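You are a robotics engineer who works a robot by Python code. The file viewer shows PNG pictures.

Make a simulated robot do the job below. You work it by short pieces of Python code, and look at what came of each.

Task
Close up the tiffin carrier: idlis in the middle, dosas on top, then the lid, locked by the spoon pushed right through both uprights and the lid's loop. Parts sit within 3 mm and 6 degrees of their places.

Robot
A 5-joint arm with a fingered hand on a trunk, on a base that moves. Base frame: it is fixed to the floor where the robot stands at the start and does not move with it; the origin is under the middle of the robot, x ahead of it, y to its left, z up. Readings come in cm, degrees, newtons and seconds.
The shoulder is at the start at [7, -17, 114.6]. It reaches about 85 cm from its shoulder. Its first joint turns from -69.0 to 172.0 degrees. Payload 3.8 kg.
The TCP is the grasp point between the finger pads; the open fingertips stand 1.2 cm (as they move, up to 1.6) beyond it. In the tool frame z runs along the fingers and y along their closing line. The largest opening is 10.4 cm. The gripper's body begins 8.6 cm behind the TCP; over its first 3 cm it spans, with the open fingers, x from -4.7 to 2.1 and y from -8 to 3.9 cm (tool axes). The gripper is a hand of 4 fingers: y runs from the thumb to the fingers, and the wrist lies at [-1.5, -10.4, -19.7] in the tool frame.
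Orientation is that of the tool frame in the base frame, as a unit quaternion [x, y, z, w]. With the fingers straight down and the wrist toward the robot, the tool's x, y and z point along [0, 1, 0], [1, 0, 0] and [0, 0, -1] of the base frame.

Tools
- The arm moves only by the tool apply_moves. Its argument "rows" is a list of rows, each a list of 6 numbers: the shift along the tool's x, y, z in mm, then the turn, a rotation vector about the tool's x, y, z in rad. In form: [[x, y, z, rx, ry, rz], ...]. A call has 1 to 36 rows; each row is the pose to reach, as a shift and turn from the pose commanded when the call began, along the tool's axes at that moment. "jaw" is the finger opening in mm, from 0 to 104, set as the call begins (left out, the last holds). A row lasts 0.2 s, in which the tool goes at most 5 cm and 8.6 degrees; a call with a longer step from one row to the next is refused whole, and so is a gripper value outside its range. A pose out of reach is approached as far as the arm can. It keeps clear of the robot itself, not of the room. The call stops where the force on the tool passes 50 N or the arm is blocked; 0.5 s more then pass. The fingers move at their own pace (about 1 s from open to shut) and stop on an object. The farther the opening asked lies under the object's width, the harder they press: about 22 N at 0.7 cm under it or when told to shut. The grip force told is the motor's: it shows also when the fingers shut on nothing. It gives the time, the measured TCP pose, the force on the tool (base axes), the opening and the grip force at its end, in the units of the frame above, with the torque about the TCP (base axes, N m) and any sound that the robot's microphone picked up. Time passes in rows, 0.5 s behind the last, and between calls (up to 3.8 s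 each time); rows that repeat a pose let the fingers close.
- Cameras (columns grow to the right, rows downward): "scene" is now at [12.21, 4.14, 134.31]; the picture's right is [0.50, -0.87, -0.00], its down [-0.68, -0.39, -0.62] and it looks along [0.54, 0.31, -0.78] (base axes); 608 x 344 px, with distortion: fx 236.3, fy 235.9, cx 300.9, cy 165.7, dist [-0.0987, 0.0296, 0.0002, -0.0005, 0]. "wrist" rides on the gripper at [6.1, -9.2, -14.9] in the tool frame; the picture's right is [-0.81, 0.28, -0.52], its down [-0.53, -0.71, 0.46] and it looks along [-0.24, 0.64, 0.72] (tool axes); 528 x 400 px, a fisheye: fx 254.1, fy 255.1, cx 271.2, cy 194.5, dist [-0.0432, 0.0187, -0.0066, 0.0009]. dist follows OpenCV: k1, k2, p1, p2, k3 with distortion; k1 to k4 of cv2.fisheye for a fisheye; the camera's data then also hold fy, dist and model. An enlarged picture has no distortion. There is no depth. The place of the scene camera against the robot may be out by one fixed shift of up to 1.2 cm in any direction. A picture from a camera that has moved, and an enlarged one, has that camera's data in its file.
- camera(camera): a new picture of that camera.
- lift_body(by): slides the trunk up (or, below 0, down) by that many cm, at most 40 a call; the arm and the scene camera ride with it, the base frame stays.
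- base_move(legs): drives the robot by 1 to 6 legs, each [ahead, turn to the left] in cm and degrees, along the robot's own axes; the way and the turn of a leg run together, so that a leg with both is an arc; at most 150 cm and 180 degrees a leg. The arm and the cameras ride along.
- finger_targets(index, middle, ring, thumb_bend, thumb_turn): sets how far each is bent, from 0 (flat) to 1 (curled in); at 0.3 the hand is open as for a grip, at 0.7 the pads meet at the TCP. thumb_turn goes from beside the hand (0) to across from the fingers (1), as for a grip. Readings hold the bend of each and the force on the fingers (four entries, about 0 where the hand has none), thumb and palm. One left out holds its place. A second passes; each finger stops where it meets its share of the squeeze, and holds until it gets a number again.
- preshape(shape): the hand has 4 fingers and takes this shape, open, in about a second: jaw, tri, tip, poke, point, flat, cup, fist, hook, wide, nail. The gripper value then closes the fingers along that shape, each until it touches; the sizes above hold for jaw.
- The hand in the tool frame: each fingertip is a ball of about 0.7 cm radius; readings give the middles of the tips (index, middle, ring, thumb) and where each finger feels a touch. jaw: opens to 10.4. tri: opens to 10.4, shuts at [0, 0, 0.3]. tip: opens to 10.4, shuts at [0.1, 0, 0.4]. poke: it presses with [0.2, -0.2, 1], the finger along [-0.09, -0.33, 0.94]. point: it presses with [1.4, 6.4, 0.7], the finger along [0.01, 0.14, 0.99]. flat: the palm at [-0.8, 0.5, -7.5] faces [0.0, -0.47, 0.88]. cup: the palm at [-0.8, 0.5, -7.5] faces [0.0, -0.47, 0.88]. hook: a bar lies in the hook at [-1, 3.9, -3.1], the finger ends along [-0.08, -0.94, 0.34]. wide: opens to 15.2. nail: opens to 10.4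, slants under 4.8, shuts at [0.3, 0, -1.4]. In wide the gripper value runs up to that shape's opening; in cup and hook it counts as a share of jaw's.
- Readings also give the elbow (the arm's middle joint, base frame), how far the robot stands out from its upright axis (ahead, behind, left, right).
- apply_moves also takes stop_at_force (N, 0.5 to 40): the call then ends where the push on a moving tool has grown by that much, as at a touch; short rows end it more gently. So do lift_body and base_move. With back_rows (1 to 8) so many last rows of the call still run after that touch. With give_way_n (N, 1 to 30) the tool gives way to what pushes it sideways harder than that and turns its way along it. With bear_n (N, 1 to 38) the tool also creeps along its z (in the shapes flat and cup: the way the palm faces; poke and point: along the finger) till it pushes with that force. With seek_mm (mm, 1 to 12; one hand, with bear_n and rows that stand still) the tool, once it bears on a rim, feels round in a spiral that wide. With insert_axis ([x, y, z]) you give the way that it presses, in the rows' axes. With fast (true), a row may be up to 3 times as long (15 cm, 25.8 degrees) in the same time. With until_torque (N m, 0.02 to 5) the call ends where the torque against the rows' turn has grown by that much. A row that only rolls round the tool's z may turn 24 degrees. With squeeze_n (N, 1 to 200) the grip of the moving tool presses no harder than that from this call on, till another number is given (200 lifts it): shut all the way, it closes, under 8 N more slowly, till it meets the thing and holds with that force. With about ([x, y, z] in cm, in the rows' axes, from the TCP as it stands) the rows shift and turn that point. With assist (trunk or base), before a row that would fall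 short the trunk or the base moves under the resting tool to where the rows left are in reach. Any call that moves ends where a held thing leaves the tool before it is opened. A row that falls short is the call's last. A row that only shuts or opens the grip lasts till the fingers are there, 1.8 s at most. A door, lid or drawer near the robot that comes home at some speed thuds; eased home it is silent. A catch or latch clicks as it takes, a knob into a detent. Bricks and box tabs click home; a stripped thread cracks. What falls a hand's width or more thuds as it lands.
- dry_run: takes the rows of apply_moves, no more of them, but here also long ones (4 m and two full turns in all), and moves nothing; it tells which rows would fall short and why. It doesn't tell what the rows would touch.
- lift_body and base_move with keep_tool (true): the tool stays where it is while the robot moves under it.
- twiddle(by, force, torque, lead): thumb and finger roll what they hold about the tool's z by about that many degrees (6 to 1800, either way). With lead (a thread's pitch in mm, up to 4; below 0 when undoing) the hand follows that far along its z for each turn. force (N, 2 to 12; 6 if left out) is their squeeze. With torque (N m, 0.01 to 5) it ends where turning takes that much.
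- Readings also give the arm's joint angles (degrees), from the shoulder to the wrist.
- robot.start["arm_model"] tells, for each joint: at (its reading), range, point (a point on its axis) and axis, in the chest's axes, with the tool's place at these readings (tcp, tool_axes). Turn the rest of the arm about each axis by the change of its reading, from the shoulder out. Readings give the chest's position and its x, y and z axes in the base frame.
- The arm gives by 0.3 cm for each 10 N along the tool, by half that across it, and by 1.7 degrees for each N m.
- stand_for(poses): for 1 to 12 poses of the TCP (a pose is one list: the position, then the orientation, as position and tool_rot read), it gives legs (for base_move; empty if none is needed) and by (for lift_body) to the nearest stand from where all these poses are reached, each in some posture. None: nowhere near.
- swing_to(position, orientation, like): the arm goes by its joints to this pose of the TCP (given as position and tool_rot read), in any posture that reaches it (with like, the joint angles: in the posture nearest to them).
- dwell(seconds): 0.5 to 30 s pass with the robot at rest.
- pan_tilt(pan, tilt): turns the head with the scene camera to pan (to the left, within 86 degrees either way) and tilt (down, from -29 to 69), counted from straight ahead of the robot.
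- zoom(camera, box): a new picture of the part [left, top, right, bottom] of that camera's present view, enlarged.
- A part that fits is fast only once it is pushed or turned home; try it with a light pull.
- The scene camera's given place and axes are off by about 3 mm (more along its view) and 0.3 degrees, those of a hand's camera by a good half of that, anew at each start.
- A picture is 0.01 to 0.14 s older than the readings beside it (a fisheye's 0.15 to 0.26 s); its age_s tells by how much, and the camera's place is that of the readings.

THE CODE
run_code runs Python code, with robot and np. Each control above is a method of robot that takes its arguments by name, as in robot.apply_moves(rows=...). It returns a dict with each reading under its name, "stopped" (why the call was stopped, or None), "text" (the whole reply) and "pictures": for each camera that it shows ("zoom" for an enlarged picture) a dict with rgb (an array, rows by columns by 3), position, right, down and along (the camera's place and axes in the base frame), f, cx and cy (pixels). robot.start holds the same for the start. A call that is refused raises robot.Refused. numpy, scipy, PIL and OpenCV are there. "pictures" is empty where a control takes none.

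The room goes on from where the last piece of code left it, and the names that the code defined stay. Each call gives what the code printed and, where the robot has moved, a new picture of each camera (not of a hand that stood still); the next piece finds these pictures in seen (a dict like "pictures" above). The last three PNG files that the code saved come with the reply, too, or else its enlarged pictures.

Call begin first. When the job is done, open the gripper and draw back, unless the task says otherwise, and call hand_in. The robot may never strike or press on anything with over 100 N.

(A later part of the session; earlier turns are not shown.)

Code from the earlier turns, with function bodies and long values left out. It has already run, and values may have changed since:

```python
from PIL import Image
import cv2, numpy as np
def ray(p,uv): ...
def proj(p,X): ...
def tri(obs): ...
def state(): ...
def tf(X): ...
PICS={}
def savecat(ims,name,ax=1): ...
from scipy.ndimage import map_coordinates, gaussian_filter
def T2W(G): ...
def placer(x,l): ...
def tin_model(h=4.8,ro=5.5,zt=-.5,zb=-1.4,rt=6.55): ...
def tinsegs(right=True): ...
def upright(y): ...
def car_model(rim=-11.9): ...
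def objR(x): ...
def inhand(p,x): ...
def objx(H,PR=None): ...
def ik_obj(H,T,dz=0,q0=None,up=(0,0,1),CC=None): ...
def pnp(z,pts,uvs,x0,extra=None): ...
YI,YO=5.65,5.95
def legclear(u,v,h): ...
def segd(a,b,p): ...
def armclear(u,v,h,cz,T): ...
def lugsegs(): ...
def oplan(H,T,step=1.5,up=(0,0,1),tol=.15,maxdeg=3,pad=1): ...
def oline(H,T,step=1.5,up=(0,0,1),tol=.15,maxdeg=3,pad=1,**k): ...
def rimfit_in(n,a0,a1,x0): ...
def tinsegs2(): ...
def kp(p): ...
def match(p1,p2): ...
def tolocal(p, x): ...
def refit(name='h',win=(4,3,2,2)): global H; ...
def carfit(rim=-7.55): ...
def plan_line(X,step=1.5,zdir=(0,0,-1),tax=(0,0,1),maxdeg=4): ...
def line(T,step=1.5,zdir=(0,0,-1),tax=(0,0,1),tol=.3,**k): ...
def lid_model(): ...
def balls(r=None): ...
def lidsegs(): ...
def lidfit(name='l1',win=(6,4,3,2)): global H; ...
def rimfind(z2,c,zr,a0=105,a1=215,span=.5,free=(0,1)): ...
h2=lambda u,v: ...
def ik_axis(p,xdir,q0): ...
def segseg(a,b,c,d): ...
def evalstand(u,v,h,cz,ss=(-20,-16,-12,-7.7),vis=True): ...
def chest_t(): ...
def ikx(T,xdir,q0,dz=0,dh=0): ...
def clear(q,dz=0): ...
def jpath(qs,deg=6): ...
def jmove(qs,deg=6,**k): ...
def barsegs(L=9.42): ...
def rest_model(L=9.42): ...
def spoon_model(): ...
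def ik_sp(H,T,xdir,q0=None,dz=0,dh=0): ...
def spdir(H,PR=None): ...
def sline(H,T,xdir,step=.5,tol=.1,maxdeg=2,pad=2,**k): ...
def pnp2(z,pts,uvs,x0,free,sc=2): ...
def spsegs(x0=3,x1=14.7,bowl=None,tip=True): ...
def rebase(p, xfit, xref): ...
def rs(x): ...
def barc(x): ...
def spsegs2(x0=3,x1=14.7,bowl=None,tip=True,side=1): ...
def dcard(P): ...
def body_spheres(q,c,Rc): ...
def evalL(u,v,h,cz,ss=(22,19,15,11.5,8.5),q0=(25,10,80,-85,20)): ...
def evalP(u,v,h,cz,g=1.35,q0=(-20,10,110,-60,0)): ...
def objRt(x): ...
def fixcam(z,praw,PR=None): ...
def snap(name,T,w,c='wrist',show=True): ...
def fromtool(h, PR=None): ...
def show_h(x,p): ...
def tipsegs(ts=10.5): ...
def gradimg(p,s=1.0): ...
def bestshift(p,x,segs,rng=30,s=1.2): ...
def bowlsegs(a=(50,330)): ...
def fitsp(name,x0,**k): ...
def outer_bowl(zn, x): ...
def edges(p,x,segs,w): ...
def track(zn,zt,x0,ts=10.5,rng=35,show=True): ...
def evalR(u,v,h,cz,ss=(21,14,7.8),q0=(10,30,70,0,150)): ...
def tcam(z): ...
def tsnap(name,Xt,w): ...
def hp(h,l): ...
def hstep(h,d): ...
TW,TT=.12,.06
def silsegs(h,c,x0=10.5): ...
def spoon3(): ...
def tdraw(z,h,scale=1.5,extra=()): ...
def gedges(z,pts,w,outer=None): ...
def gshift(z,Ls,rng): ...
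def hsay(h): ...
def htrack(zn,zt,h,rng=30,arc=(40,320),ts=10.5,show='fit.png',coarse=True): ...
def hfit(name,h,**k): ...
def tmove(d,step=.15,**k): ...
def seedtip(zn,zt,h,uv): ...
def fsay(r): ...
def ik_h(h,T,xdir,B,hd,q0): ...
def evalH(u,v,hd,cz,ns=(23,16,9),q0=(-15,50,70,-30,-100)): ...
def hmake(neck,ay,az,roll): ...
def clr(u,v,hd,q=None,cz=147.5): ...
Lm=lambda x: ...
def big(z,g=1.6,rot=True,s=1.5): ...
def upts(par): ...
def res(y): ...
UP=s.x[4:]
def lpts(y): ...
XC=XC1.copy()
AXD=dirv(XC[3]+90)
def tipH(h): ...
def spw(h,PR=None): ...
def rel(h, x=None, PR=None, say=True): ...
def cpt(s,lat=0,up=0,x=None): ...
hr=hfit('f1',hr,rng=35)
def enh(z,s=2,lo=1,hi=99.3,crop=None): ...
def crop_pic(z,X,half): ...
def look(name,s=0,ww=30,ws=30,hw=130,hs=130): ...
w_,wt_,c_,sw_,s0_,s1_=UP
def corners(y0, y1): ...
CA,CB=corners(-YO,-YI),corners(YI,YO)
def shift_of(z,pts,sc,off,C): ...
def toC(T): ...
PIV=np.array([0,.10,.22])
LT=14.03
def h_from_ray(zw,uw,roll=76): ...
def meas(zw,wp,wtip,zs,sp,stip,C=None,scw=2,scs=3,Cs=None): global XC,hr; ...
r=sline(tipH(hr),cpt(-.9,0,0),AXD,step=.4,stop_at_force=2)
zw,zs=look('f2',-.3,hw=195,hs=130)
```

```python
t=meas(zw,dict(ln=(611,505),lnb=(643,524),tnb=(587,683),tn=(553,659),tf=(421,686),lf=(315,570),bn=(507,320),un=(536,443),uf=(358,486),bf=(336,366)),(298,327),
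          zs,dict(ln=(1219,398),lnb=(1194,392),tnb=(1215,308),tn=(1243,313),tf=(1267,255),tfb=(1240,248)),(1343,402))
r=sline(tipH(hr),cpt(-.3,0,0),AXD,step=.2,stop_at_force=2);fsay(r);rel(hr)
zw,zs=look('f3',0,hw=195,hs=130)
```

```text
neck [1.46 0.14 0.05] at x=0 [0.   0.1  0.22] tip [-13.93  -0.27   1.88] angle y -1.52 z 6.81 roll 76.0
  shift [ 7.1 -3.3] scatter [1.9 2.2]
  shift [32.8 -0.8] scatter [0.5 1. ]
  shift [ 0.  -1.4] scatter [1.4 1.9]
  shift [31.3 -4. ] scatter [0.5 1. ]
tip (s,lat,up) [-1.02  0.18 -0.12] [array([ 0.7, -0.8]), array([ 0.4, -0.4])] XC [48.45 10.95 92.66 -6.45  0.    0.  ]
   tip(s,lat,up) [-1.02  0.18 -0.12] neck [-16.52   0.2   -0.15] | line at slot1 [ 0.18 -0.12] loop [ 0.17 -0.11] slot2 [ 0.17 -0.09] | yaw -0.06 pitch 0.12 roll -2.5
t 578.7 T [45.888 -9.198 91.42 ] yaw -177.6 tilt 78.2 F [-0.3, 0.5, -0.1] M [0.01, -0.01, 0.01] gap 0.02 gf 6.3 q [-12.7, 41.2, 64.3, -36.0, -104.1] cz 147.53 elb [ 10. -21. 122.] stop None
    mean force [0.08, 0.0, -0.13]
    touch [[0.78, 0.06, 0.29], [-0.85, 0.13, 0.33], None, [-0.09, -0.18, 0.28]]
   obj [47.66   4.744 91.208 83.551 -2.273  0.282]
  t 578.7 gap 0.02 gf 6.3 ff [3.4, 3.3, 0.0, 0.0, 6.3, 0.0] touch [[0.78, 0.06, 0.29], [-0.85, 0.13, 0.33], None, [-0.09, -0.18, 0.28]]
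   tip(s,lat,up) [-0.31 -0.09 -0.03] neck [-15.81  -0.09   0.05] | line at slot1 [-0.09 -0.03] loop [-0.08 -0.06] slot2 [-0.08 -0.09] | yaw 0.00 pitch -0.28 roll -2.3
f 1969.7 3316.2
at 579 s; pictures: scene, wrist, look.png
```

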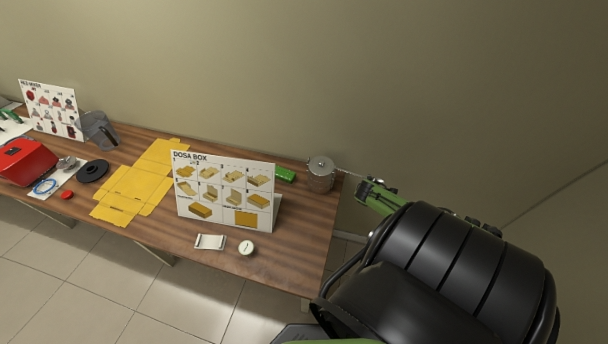

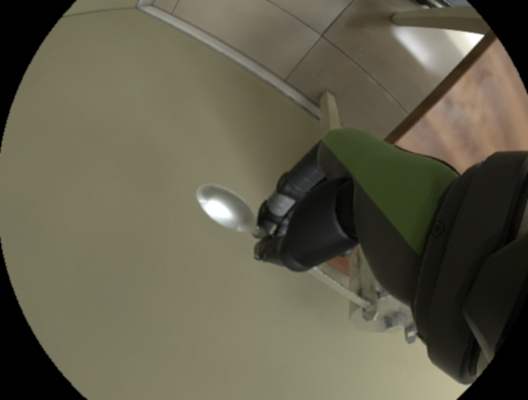

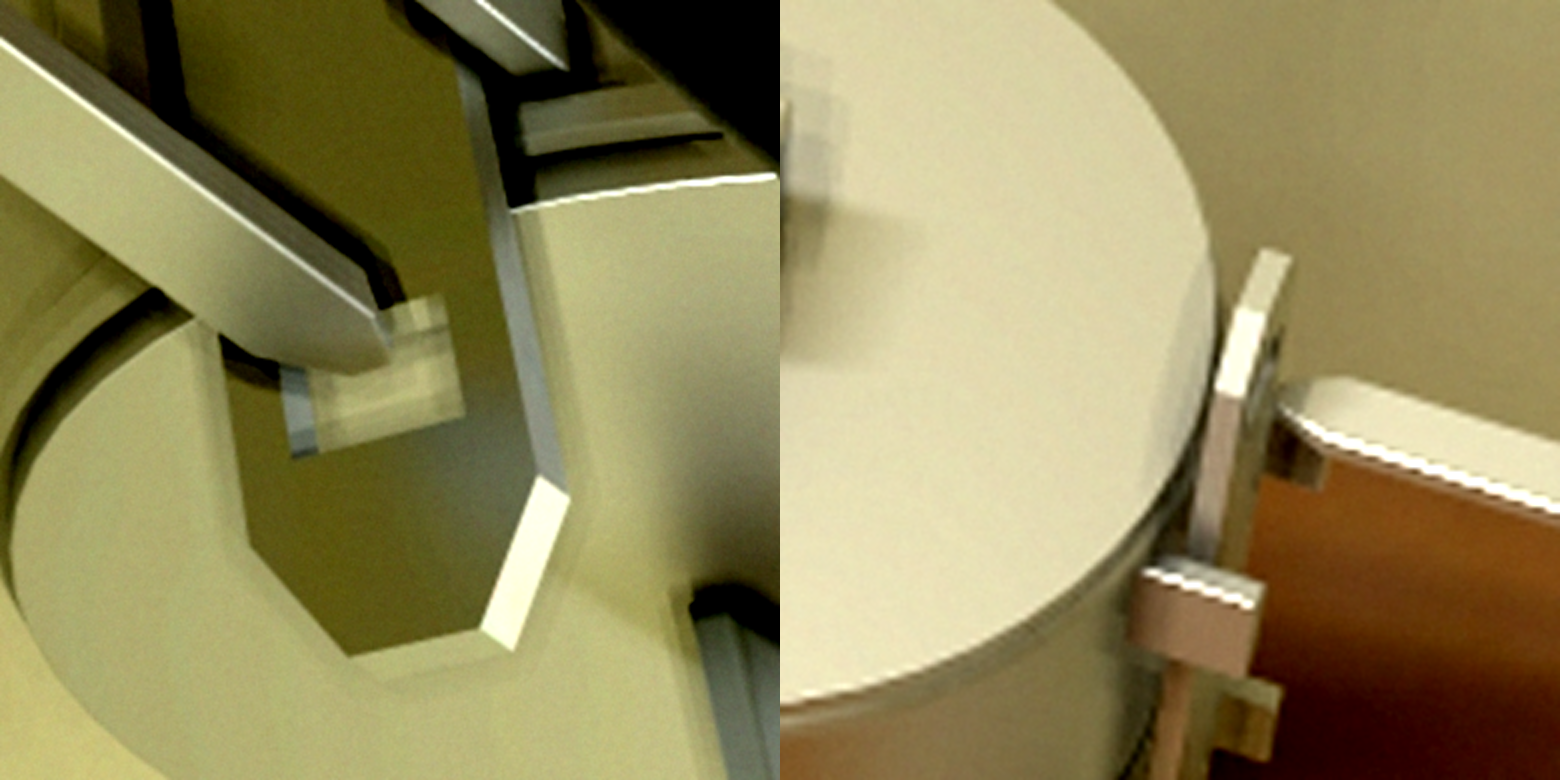

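```python
t=meas(zw,dict(ln=(540,475),lnb=(571,495),tnb=(514,652),tn=(480,627),tf=(349,657),lf=(248,543),bn=(440,293),un=(467,415),uf=(292,460)),(370,366),
          zs,dict(ln=(1241,400),lnb=(1216,394),tnb=(1237,309),tn=(1265,314),tf=(1290,256),tfb=(1263,249)),(1285,397))
if abs(t[1])<.22 and abs(t[2])<.16:
    r=sline(tipH(hr),cpt(1.0,0,0.02),AXD,step=.15,stop_at_force=1.8);fsay(r);rel(hr)
    zw,zs=look('f4',.5,hw=195,hs=130)
```

```text
neck [1.46 0.14 0.04] at x=0 [0.   0.1  0.22] tip [-13.92  -0.26   1.9 ] angle y -1.48 z 6.87 roll 76.0
  shift [-10.6  -4.7] scatter [1.5 1.8]
  shift [30.4 -3.6] scatter [0.5 1.1]
  shift [0.6 0.1] scatter [1.9 2.1]
  shift [28.6 -2.7] scatter [0.5 1.1]
tip (s,lat,up) [-0.28 -0.18  0.01] [array([ 0.3, -0.3]), array([ 0.1, -0.1])] XC [48.55 10.91 92.6  -6.45  0.    0.  ]
   tip(s,lat,up) [-0.28 -0.18  0.01] neck [-15.78  -0.19   0.1 ] | line at slot1 [-0.18  0.01] loop [-0.17 -0.02] slot2 [-0.17 -0.05] | yaw 0.05 pitch -0.33 roll -2.3
t 581.1 T [46.299 -8.019 91.36 ] yaw -178.0 tilt 78.3 F [0.1, 0.0, 0.0] M [0.02, 0.01, 0.0] gap 0.02 gf 5.9 q [-10.6, 40.4, 63.3, -36.6, -105.7] cz 147.53 elb [ 10. -21. 122.] stop None
    mean force [-0.08, -0.2, 0.04]
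    touch [[0.79, 0.14, 0.33], [-0.92, 0.14, 0.24], None, [-0.09, -0.21, 0.27]]
   obj [48.061  5.924 91.165 83.594 -2.315  0.215]
  t 581.1 gap 0.02 gf 5.9 ff [3.2, 3.2, 0.1, 0.1, 6.2, 0.1] touch [[0.79, 0.14, 0.33], [-0.92, 0.14, 0.24], None, [-0.09, -0.21, 0.27]]
   tip(s,lat,up) [ 0.94  0.08 -0.02] neck [-14.56   0.09   0.04] | line at slot1 [ 0.08 -0.01] loop [ 0.07 -0.03] slot2 [ 0.07 -0.06] | yaw -0.04 pitch -0.22 roll -2.3
f 1969.7 3316.2
at 581 s; pictures: scene, wrist, look.png
```

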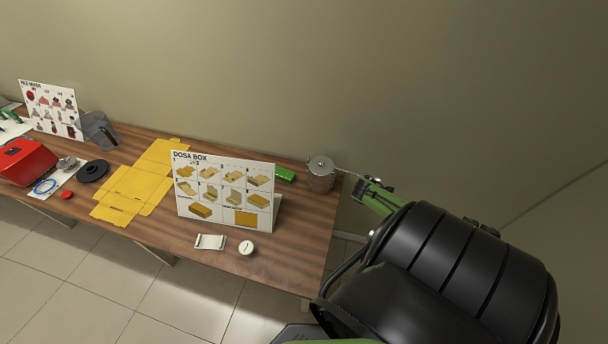

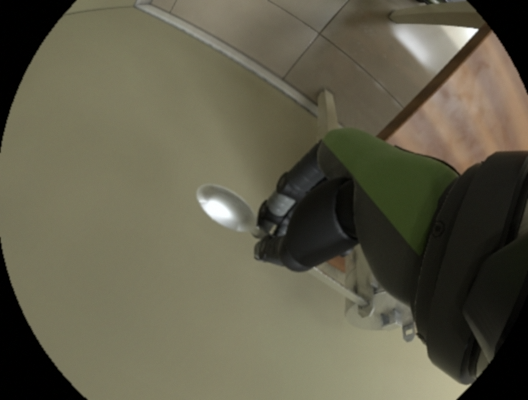

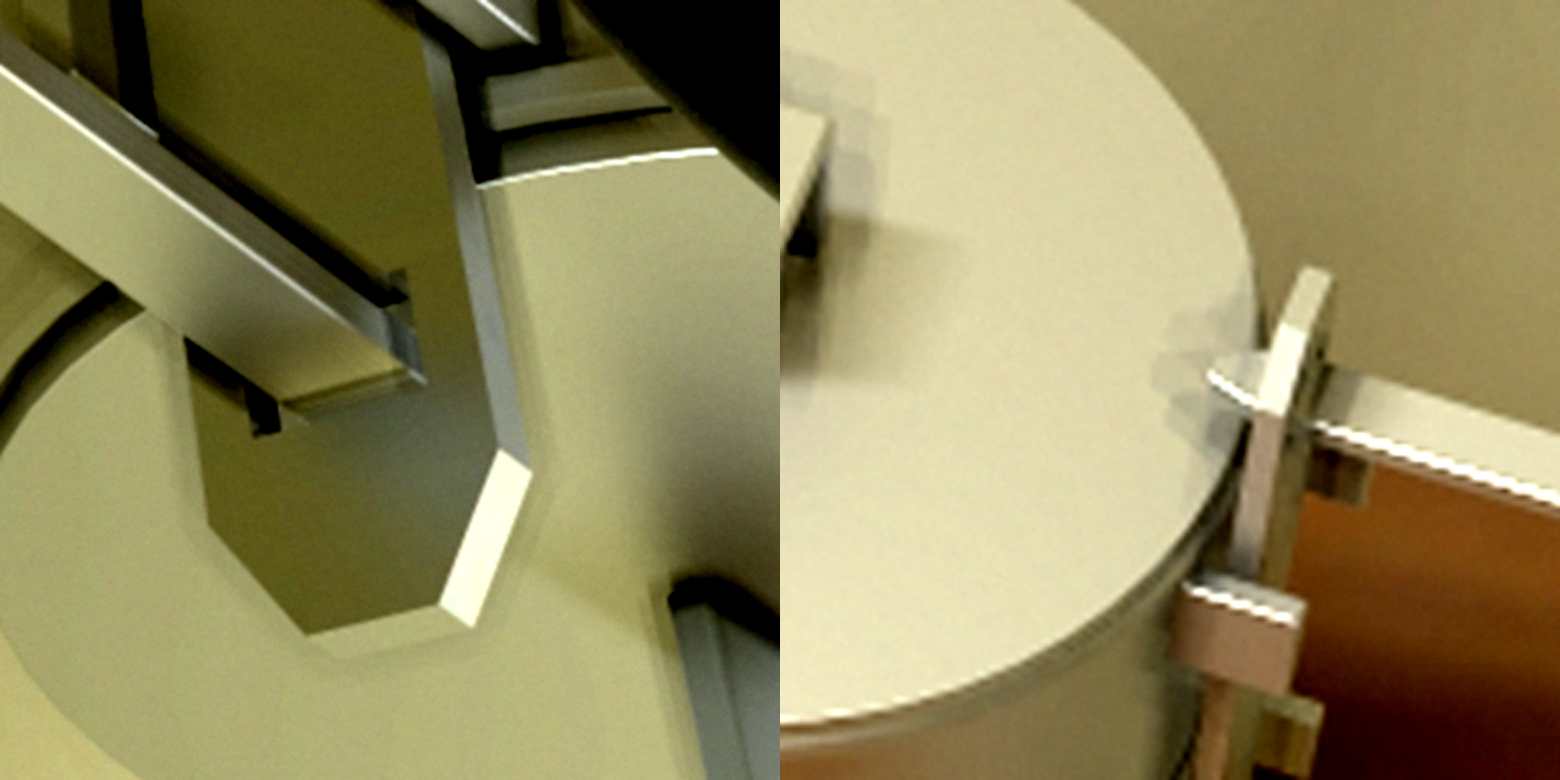

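```python
r=sline(tipH(hr),cpt(4.4,-.03,0),AXD,step=.25,stop_at_force=1.8);fsay(r);rel(hr)
zw,zs=look('f5',3,hw=195,hs=130)
```

```text
t 584.5 T [46.495 -4.506 91.37 ] yaw 179.5 tilt 77.5 F [0.1, 0.4, -0.2] M [0.0, -0.02, 0.02] gap 0.02 gf 6.4 q [-5.4, 38.0, 61.8, -38.8, -109.4] cz 147.53 elb [ 10. -18. 121.] stop None
    mean force [0.28, -0.26, 0.05]
    touch [[0.85, 0.11, 0.31], [-0.96, 0.08, 0.35], None, [-0.06, -0.21, 0.32]]
   obj [48.292  9.434 91.271 83.431 -1.491 -0.187]
  t 584.5 gap 0.02 gf 6.4 ff [3.0, 3.4, 0.0, 0.1, 6.2, 0.1] touch [[0.85, 0.11, 0.31], [-0.96, 0.08, 0.35], None, [-0.06, -0.21, 0.32]]
   tip(s,lat,up) [ 4.45 -0.09  0.09] neck [-11.05  -0.12   0.04] | line at slot1 [-0.1   0.08] loop [-0.09  0.09] slot2 [-0.07  0.11] | yaw 0.11 pitch 0.19 roll -1.5
f 1969.7 3316.2
at 585 s; pictures: scene, wrist, look.png
```

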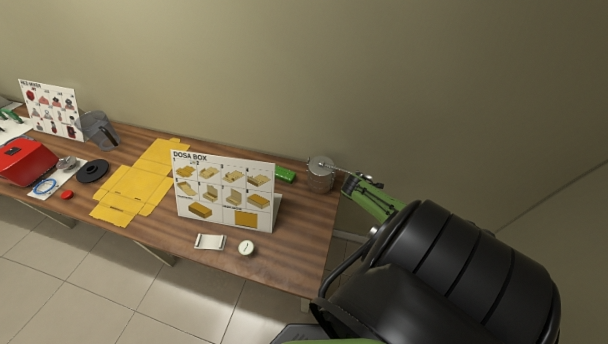

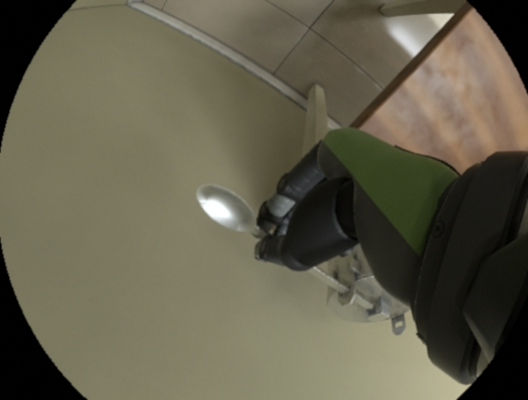

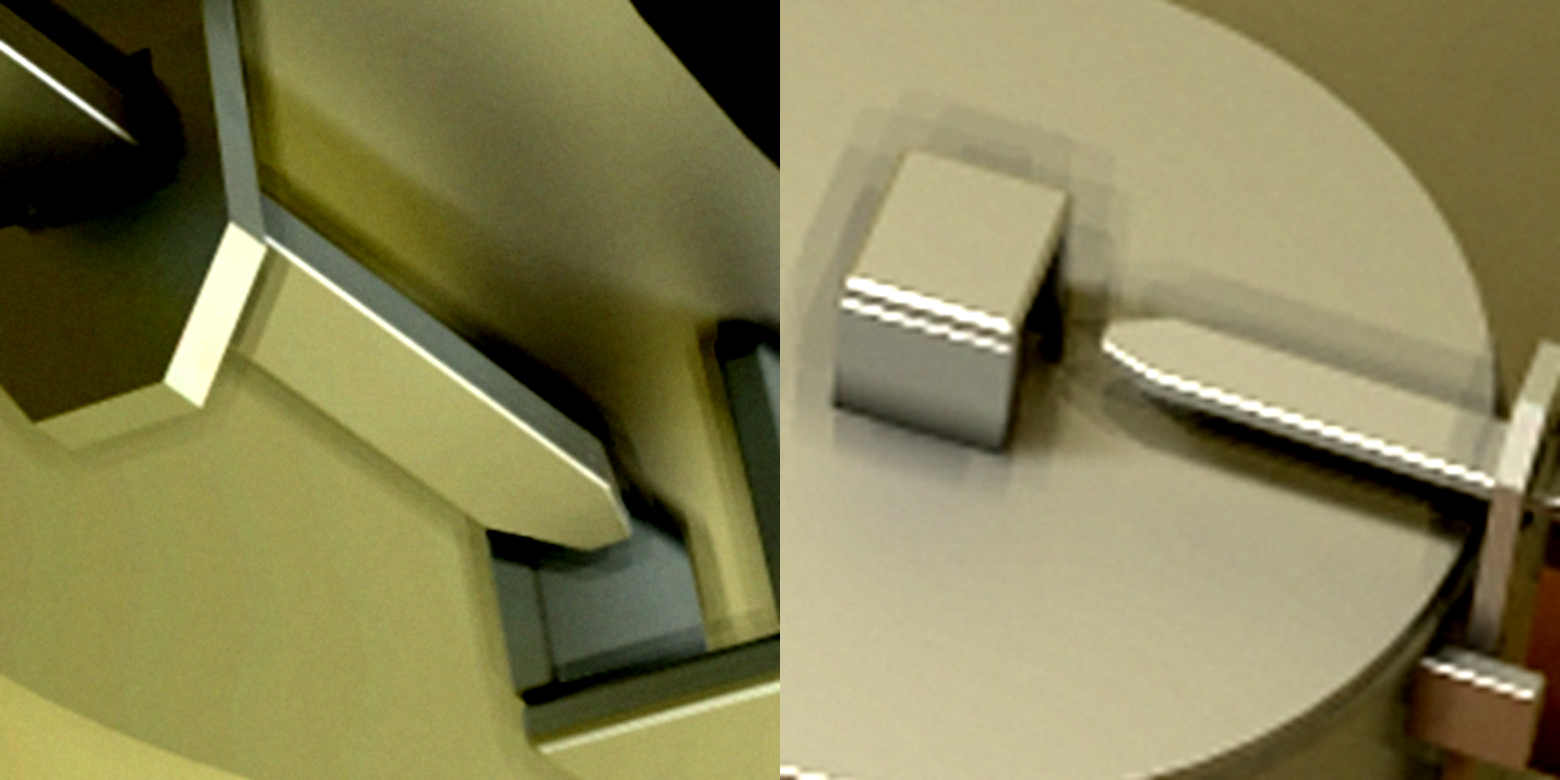

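```python
t=meas(zw,dict(ln=(232,221),lnb=(267,245),tnb=(202,408),tn=(164,380),tf=(35,423)),(610,542),
          zs,dict(ln=(1523,492),lnb=(1498,486),tnb=(1519,402),tn=(1547,406),tfb=(1545,343)),(1108,336))
if abs(t[1]+.1)<.3 and abs(t[2])<.22:
    r=sline(tipH(hr),cpt(6.5,-.04,0),AXD,step=.2,stop_at_force=1.8);fsay(r);rel(hr)
    if not r['stopped']:
        r=sline(tipH(hr),cpt(9.2,-.02,0),AXD,step=.25,stop_at_force=1.8);fsay(r);rel(hr)
    zw,zs=look('f6',10,hw=195,hs=130)
    z=snap('f6all',cpt(2),70,c='scene',show=False);Image.fromarray(enh(z,2,lo=.5,hi=99.9)).save('all.png')
```

```text
neck [1.46 0.15 0.07] at x=0 [0.   0.1  0.22] tip [-13.95  -0.37   1.61] angle y -1.91 z 5.68 roll 76.0
  shift [11.8  0.2] scatter [1.2 1. ]
  shift [29.3 -2.1] scatter [0.6 0.9]
  shift [1.4 0.5] scatter [0.8 0.7]
  shift [27.6 -5.6] scatter [0.6 0.9]
tip (s,lat,up) [ 4.54 -0.16  0.15] [array([ 0.4, -0.5]), array([ 0. , -0.2])] XC [48.34 10.84 92.71 -6.45  0.    0.  ]
   tip(s,lat,up) [ 4.54 -0.16  0.15] neck [-10.96   0.1   -0.09] | line at slot1 [-0.08  0.08] loop [-0.16  0.15] slot2 [-0.27  0.25] | yaw -0.95 pitch 0.86 roll -1.5
t 587.1 T [46.587 -2.528 91.39 ] yaw -179.7 tilt 76.6 F [-0.3, 0.6, -1.0] M [0.0, -0.01, -0.01] gap 0.02 gf 5.8 q [-1.7, 36.5, 60.6, -41.8, -111.6] cz 147.53 elb [ 10. -16. 120.] stop None
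    mean force [0.33, 0.15, -0.66]
    touch [[0.78, 0.04, 0.3], [-0.89, 0.08, 0.35], None, [-0.06, -0.22, 0.34]]
   obj [48.377 11.408 91.323 83.456 -0.616 -0.333]
  t 587.1 gap 0.02 gf 5.8 ff [3.3, 3.2, 0.0, 0.1, 6.3, 0.0] touch [[0.78, 0.04, 0.3], [-0.89, 0.08, 0.35], None, [-0.06, -0.22, 0.34]]
   tip(s,lat,up) [ 6.51 -0.03  0.04] neck [-8.99 -0.06 -0.05] | line at slot1 [-0.04 -0.  ] loop [-0.03  0.03] slot2 [-0.02  0.06] | yaw 0.09 pitch 0.33 roll -0.6
t 589.9 T [46.938  0.136 91.49 ] yaw -178.4 tilt 75.4 F [0.0, -0.4, -0.9] M [0.03, 0.0, 0.04] gap 0.02 gf 5.9 q [3.1, 34.6, 57.8, -43.6, -115.0] cz 147.53 elb [ 11. -14. 120.] stop None
    mean force [-0.11, 0.13, -0.38]
    touch [[0.86, 0.14, 0.27], [-0.93, 0.06, 0.3], None, [-0.1, -0.16, 0.23]]
   obj [48.667 14.079 91.319 83.692  0.535  0.078]
  t 589.9 gap 0.02 gf 5.9 ff [3.3, 3.2, 0.0, 0.0, 6.4, 0.0] touch [[0.86, 0.14, 0.27], [-0.93, 0.06, 0.3], None, [-0.1, -0.16, 0.23]]
   tip(s,lat,up) [ 9.2  -0.04  0.03] neck [-6.3  -0.    0.05] | line at slot1 [-0.02  0.04] loop [-0.03  0.04] slot2 [-0.05  0.03] | yaw -0.15 pitch -0.08 roll 0.5
f 1969.7 3316.2
at 590 s; pictures: scene, wrist, look.png, all.png
```

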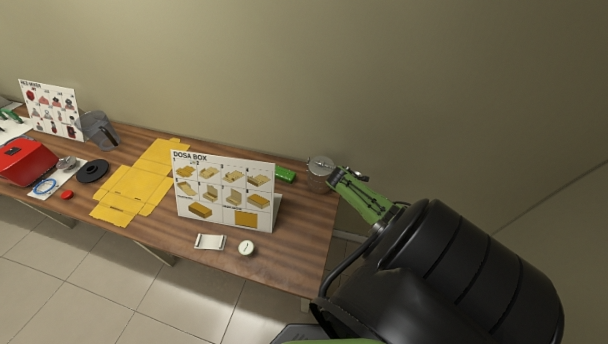

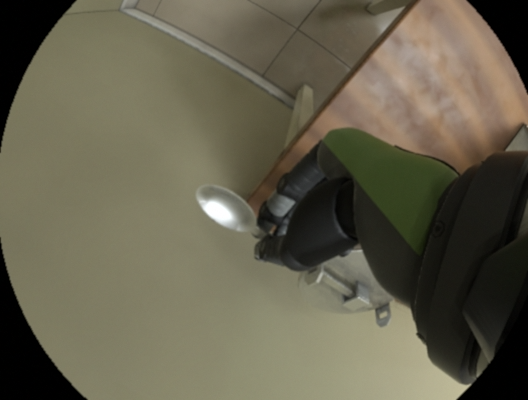

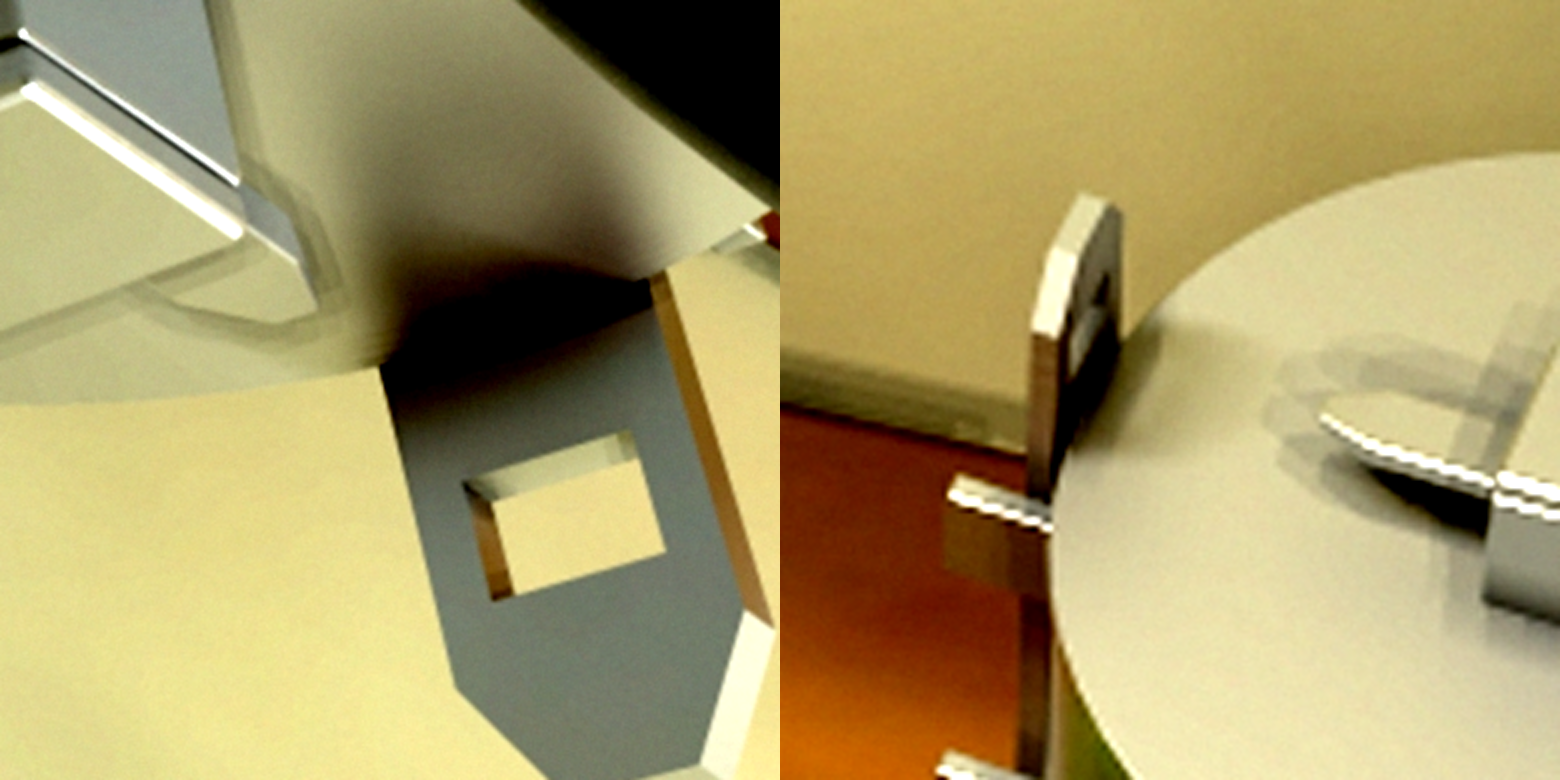

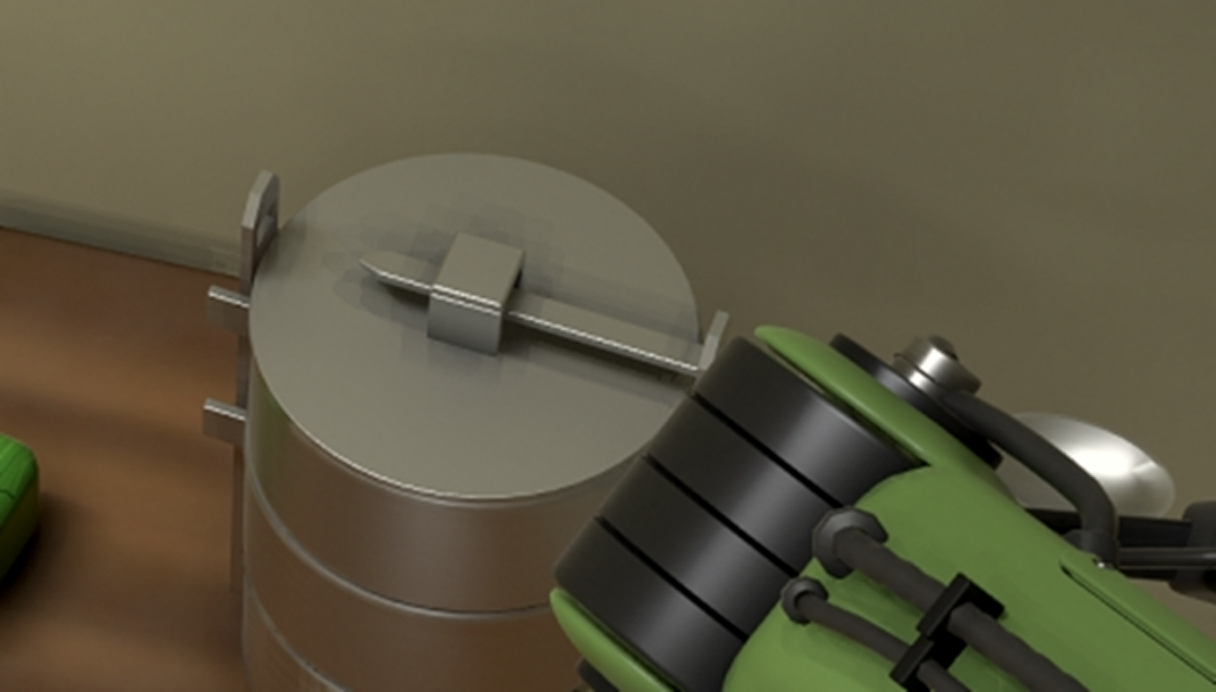

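```python
t=meas(zw,dict(ln=(745,608),lnb=(775,627),tn=(700,763),lf=(455,688),bn=(631,430),un=(666,550),uf=(492,602),bf=(462,482)),(299,316),
          zs,dict(ln=(1057,337),lnb=(1033,331),tn=(1074,256),tnb=(1049,250),tf=(1108,199),tfb=(1084,193),lf=(1124,215)),(1324,408),C=CB)
if abs(t[1])<.4 and abs(t[2])<.3:
    r=sline(tipH(hr),cpt(11.0,0,0),AXD,step=.2,stop_at_force=1.8);fsay(r);rel(hr)
    zw,zs=look('f7',11.2,hw=195,hs=130)
```

```text
neck [1.46 0.13 0.06] at x=0 [0.   0.1  0.22] tip [-13.95  -0.22   1.71] angle y -1.30 z 6.10 roll 76.0
  shift [4.  2.9] scatter [1.3 2. ]
  shift [22.2 -7.1] scatter [0.9 0.8]
  shift [ 2.9 -1.7] scatter [1.6 2.2]
  shift [27.  -4.2] scatter [0.9 0.8]
tip (s,lat,up) [ 9.   -0.07 -0.1 ] [array([ 1.8, -2.7]), array([ 0.3, -1.3])] XC [48.45 11.03 92.67 -6.45  0.    0.  ]
   tip(s,lat,up) [ 9.   -0.07 -0.1 ] neck [-6.49 -0.1   0.11] | line at slot1 [-0.08  0.02] loop [-0.07 -0.05] slot2 [-0.06 -0.14] | yaw 0.11 pitch -0.77 roll 0.5
t 592.6 T [47.33   2.167 91.34 ] yaw 179.1 tilt 74.6 F [-1.1, 0.8, 0.3] M [0.01, -0.02, -0.01] gap 0.02 gf 5.8 q [6.6, 33.2, 55.2, -43.6, -116.9] cz 147.53 elb [ 11. -12. 120.] stop None
    mean force [-0.11, -0.38, -0.28]
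    touch [[0.82, 0.15, 0.3], [-0.83, 0.14, 0.27], None, [-0.16, -0.17, 0.28]]
   obj [49.09  16.108 91.141 83.556  1.439  0.181]
  t 592.6 gap 0.02 gf 5.8 ff [3.3, 3.3, 0.1, 0.0, 6.3, 0.0] touch [[0.82, 0.15, 0.3], [-0.83, 0.14, 0.27], None, [-0.16, -0.17, 0.28]]
   tip(s,lat,up) [11.07  0.06 -0.11] neck [-4.43  0.07 -0.06] | line at slot1 [ 0.07 -0.07] loop [ 0.06 -0.09] slot2 [ 0.06 -0.11] | yaw -0.01 pitch -0.18 roll 1.4
f 1969.7 3316.2
at 593 s; pictures: scene, wrist, look.png
```

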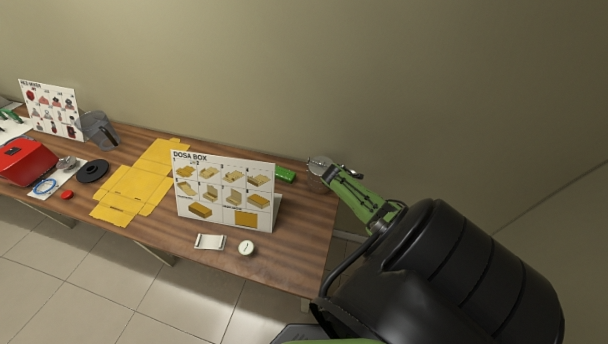

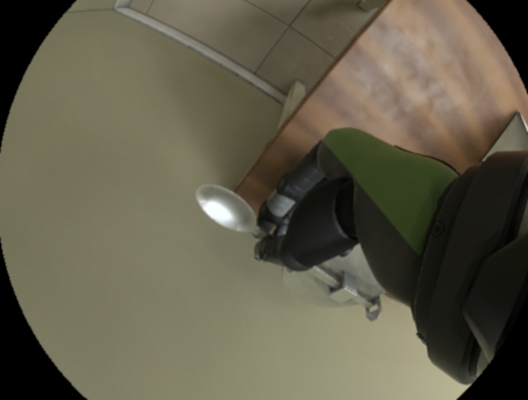

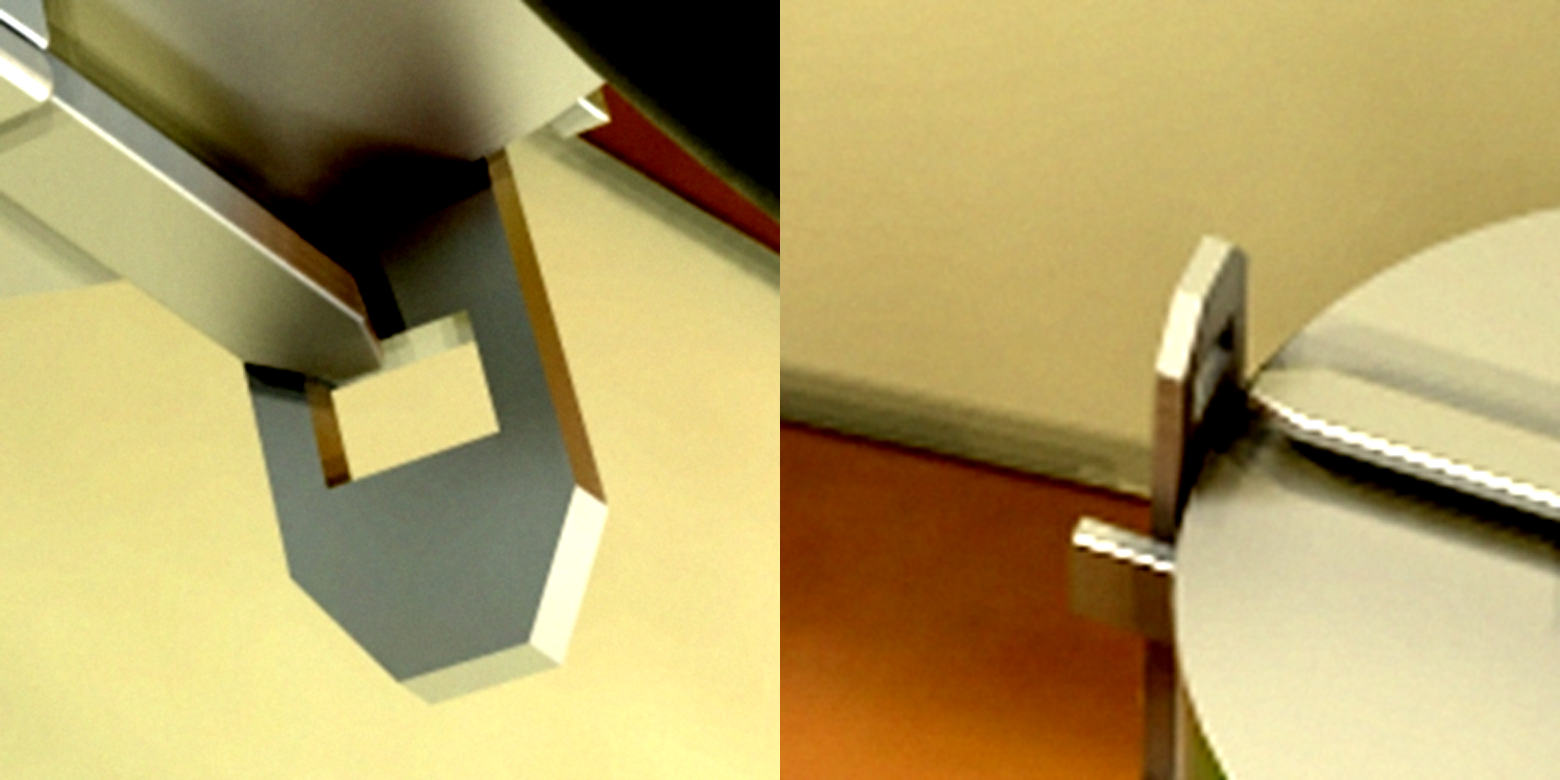

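```python
t=meas(zw,dict(ln=(577,483),lnb=(608,504),tn=(529,641),tnb=(562,665),tf=(398,680),tfb=(431,704),lf=(291,574),bn=(466,310),un=(500,431),uf=(329,489)),(362,372),
          zs,dict(ln=(1182,380),lnb=(1158,374),tn=(1200,297),tnb=(1175,291),tf=(1233,241),tfb=(1208,235),lf=(1249,256)),(1254,390),C=CB)
if abs(t[1])<.25 and abs(t[2])<.18:
    r=sline(tipH(hr),cpt(11.95,0,0),AXD,step=.1,stop_at_force=1.8);fsay(r);rel(hr)
    zw,zs=look('f8',11.6,hw=195,hs=130)
```

```text
neck [1.46 0.13 0.06] at x=0 [0.   0.1  0.22] tip [-13.95  -0.2    1.73] angle y -1.24 z 6.18 roll 76.0
  shift [-17.6  -9.3] scatter [0.9 1.5]
  shift [26.9 -4.6] scatter [0.7 0.9]
  shift [ 3.6 -3.5] scatter [1.4 1.8]
  shift [23.3 -2.6] scatter [0.7 1. ]
tip (s,lat,up) [11.11 -0.12 -0.04] [array([ 2.7, -4.2]), array([ 0.4, -1.7])] XC [48.64 10.97 92.58 -6.45  0.    0.  ]
   tip(s,lat,up) [11.11 -0.12 -0.04] neck [-4.39 -0.13  0.04] | line at slot1 [-0.13  0.02] loop [-0.13 -0.01] slot2 [-0.12 -0.04] | yaw 0.05 pitch -0.26 roll 1.4
t 595.2 T [47.598  2.922 91.29 ] yaw 178.5 tilt 74.3 F [0.1, -1.3, -0.3] M [0.01, -0.03, -0.01] gap 0.02 gf 3.9 q [8.6, 32.6, 53.1, -43.3, -118.0] cz 147.53 elb [ 11. -11. 120.] stop None
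    mean force [0.75, -0.46, -0.29]
    touch [[0.75, 0.23, 0.22], [-0.86, 0.08, 0.15], None, [0.07, -0.18, 0.19]]
   obj [49.4   16.858 91.095 83.377  1.765  0.159]
  t 595.2 gap 0.02 gf 3.9 ff [1.1, 2.6, 0.0, 0.0, 2.6, 0.0] touch [[0.75, 0.23, 0.22], [-0.86, 0.08, 0.15], None, [0.07, -0.18, 0.19]]
   tip(s,lat,up) [11.89  0.09 -0.06] neck [-3.61  0.04 -0.02] | line at slot1 [ 0.05 -0.03] loop [ 0.07 -0.04] slot2 [ 0.09 -0.06] | yaw 0.17 pitch -0.16 roll 1.8
f 1969.7 3316.2
at 595 s; pictures: scene, wrist, look.png
```

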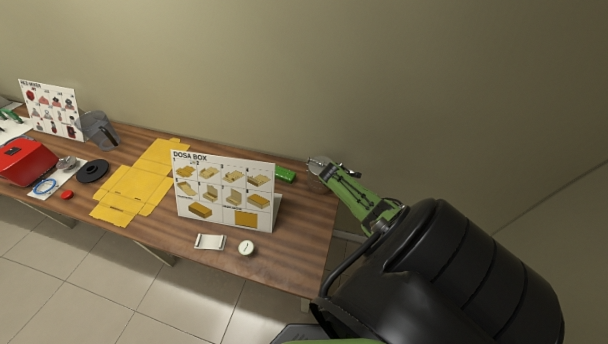

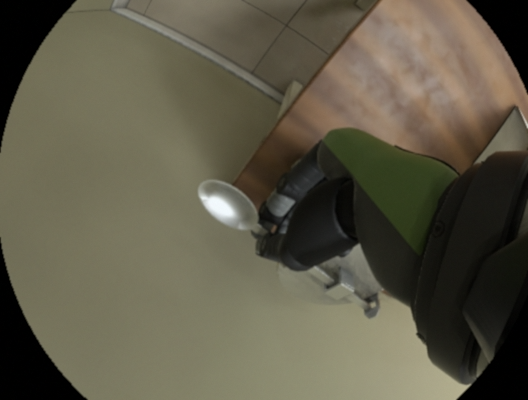

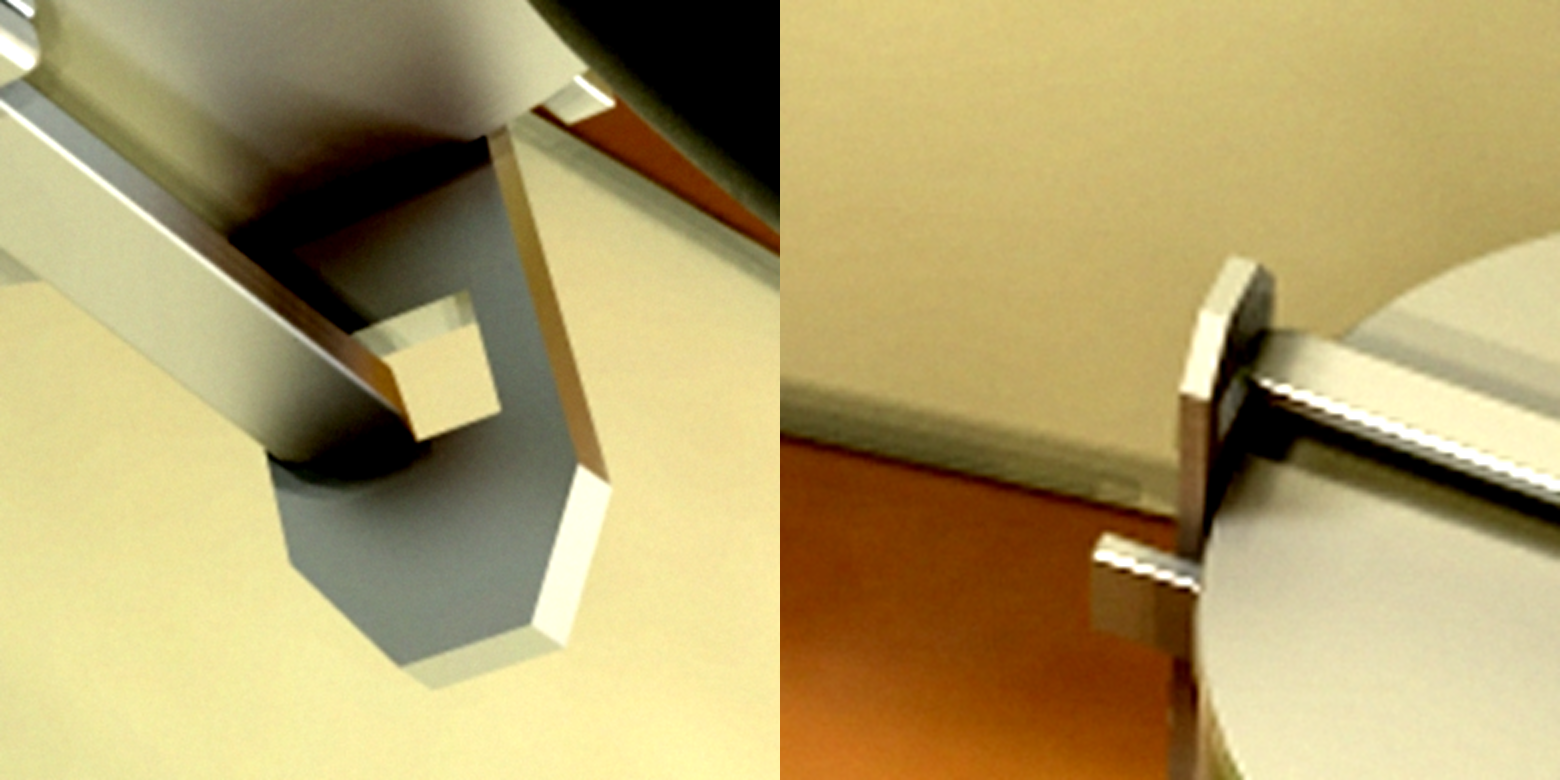

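```python
shift_of(zs,dict(ln=(1207,402),lnb=(1183,396),tn=(1225,318),tnb=(1200,312),tf=(1258,263),tfb=(1232,257),lf=(1274,278)),3,780,CB)
print(state()['fingertips'],state()['bend'])
n,d,_=spw(hr);r=sline(tipH(hr),n+15.5*d-.6*AXD,d,step=.15);fsay(r);rel(hr);print(r['fingertips'])
zw,zs=look('f9',11.3,hw=195,hs=130)
z=tsnap('f9g',(1,0,0),110);Image.fromarray(enh(z,2,lo=0,hi=97)).save('grip.png')
```

```text
shift [22.6 -1.8] scatter [0.7 1. ]
[[0.83, 0.45, 0.27], [-0.85, 0.38, 0.41], [-2.49, -0.54, -6.44], [-0.06, -0.45, 0.21]] [0.71, 0.71, 1.0, 0.71, 1.0]
t 596.9 T [47.381  2.331 91.32 ] yaw 178.9 tilt 74.7 F [0.5, 0.9, -0.2] M [-0.01, -0.02, -0.03] gap 0.02 gf 5.4 q [7.5, 33.0, 53.9, -43.2, -117.3] cz 147.53 elb [ 11. -11. 120.] stop None
    mean force [-0.02, -0.16, -0.25]
    touch [[0.88, 0.32, -0.34], [-0.9, -0.07, 0.17], None, [-0.01, -0.23, -0.1]]
   obj [49.157 16.27  91.118 83.491  1.293  0.192]
  t 596.9 gap 0.02 gf 5.4 ff [1.3, 1.6, 0.1, 0.0, 2.6, 0.0] touch [[0.88, 0.32, -0.34], [-0.9, -0.07, 0.17], None, [-0.01, -0.23, -0.1]]
   tip(s,lat,up) [11.28 -0.09 -0.04] neck [-4.22 -0.1   0.01] | line at slot1 [-0.1 -0. ] loop [-0.09 -0.02] slot2 [-0.09 -0.04] | yaw 0.05 pitch -0.19 roll 1.3
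[[0.73, 0.21, 0.29], [-0.93, 0.31, 0.46], [-2.49, -0.54, -6.44], [0.01, -0.41, 0.24]]
f 1969.7 3316.2
at 597 s; pictures: scene, wrist, look.png, grip.png
```

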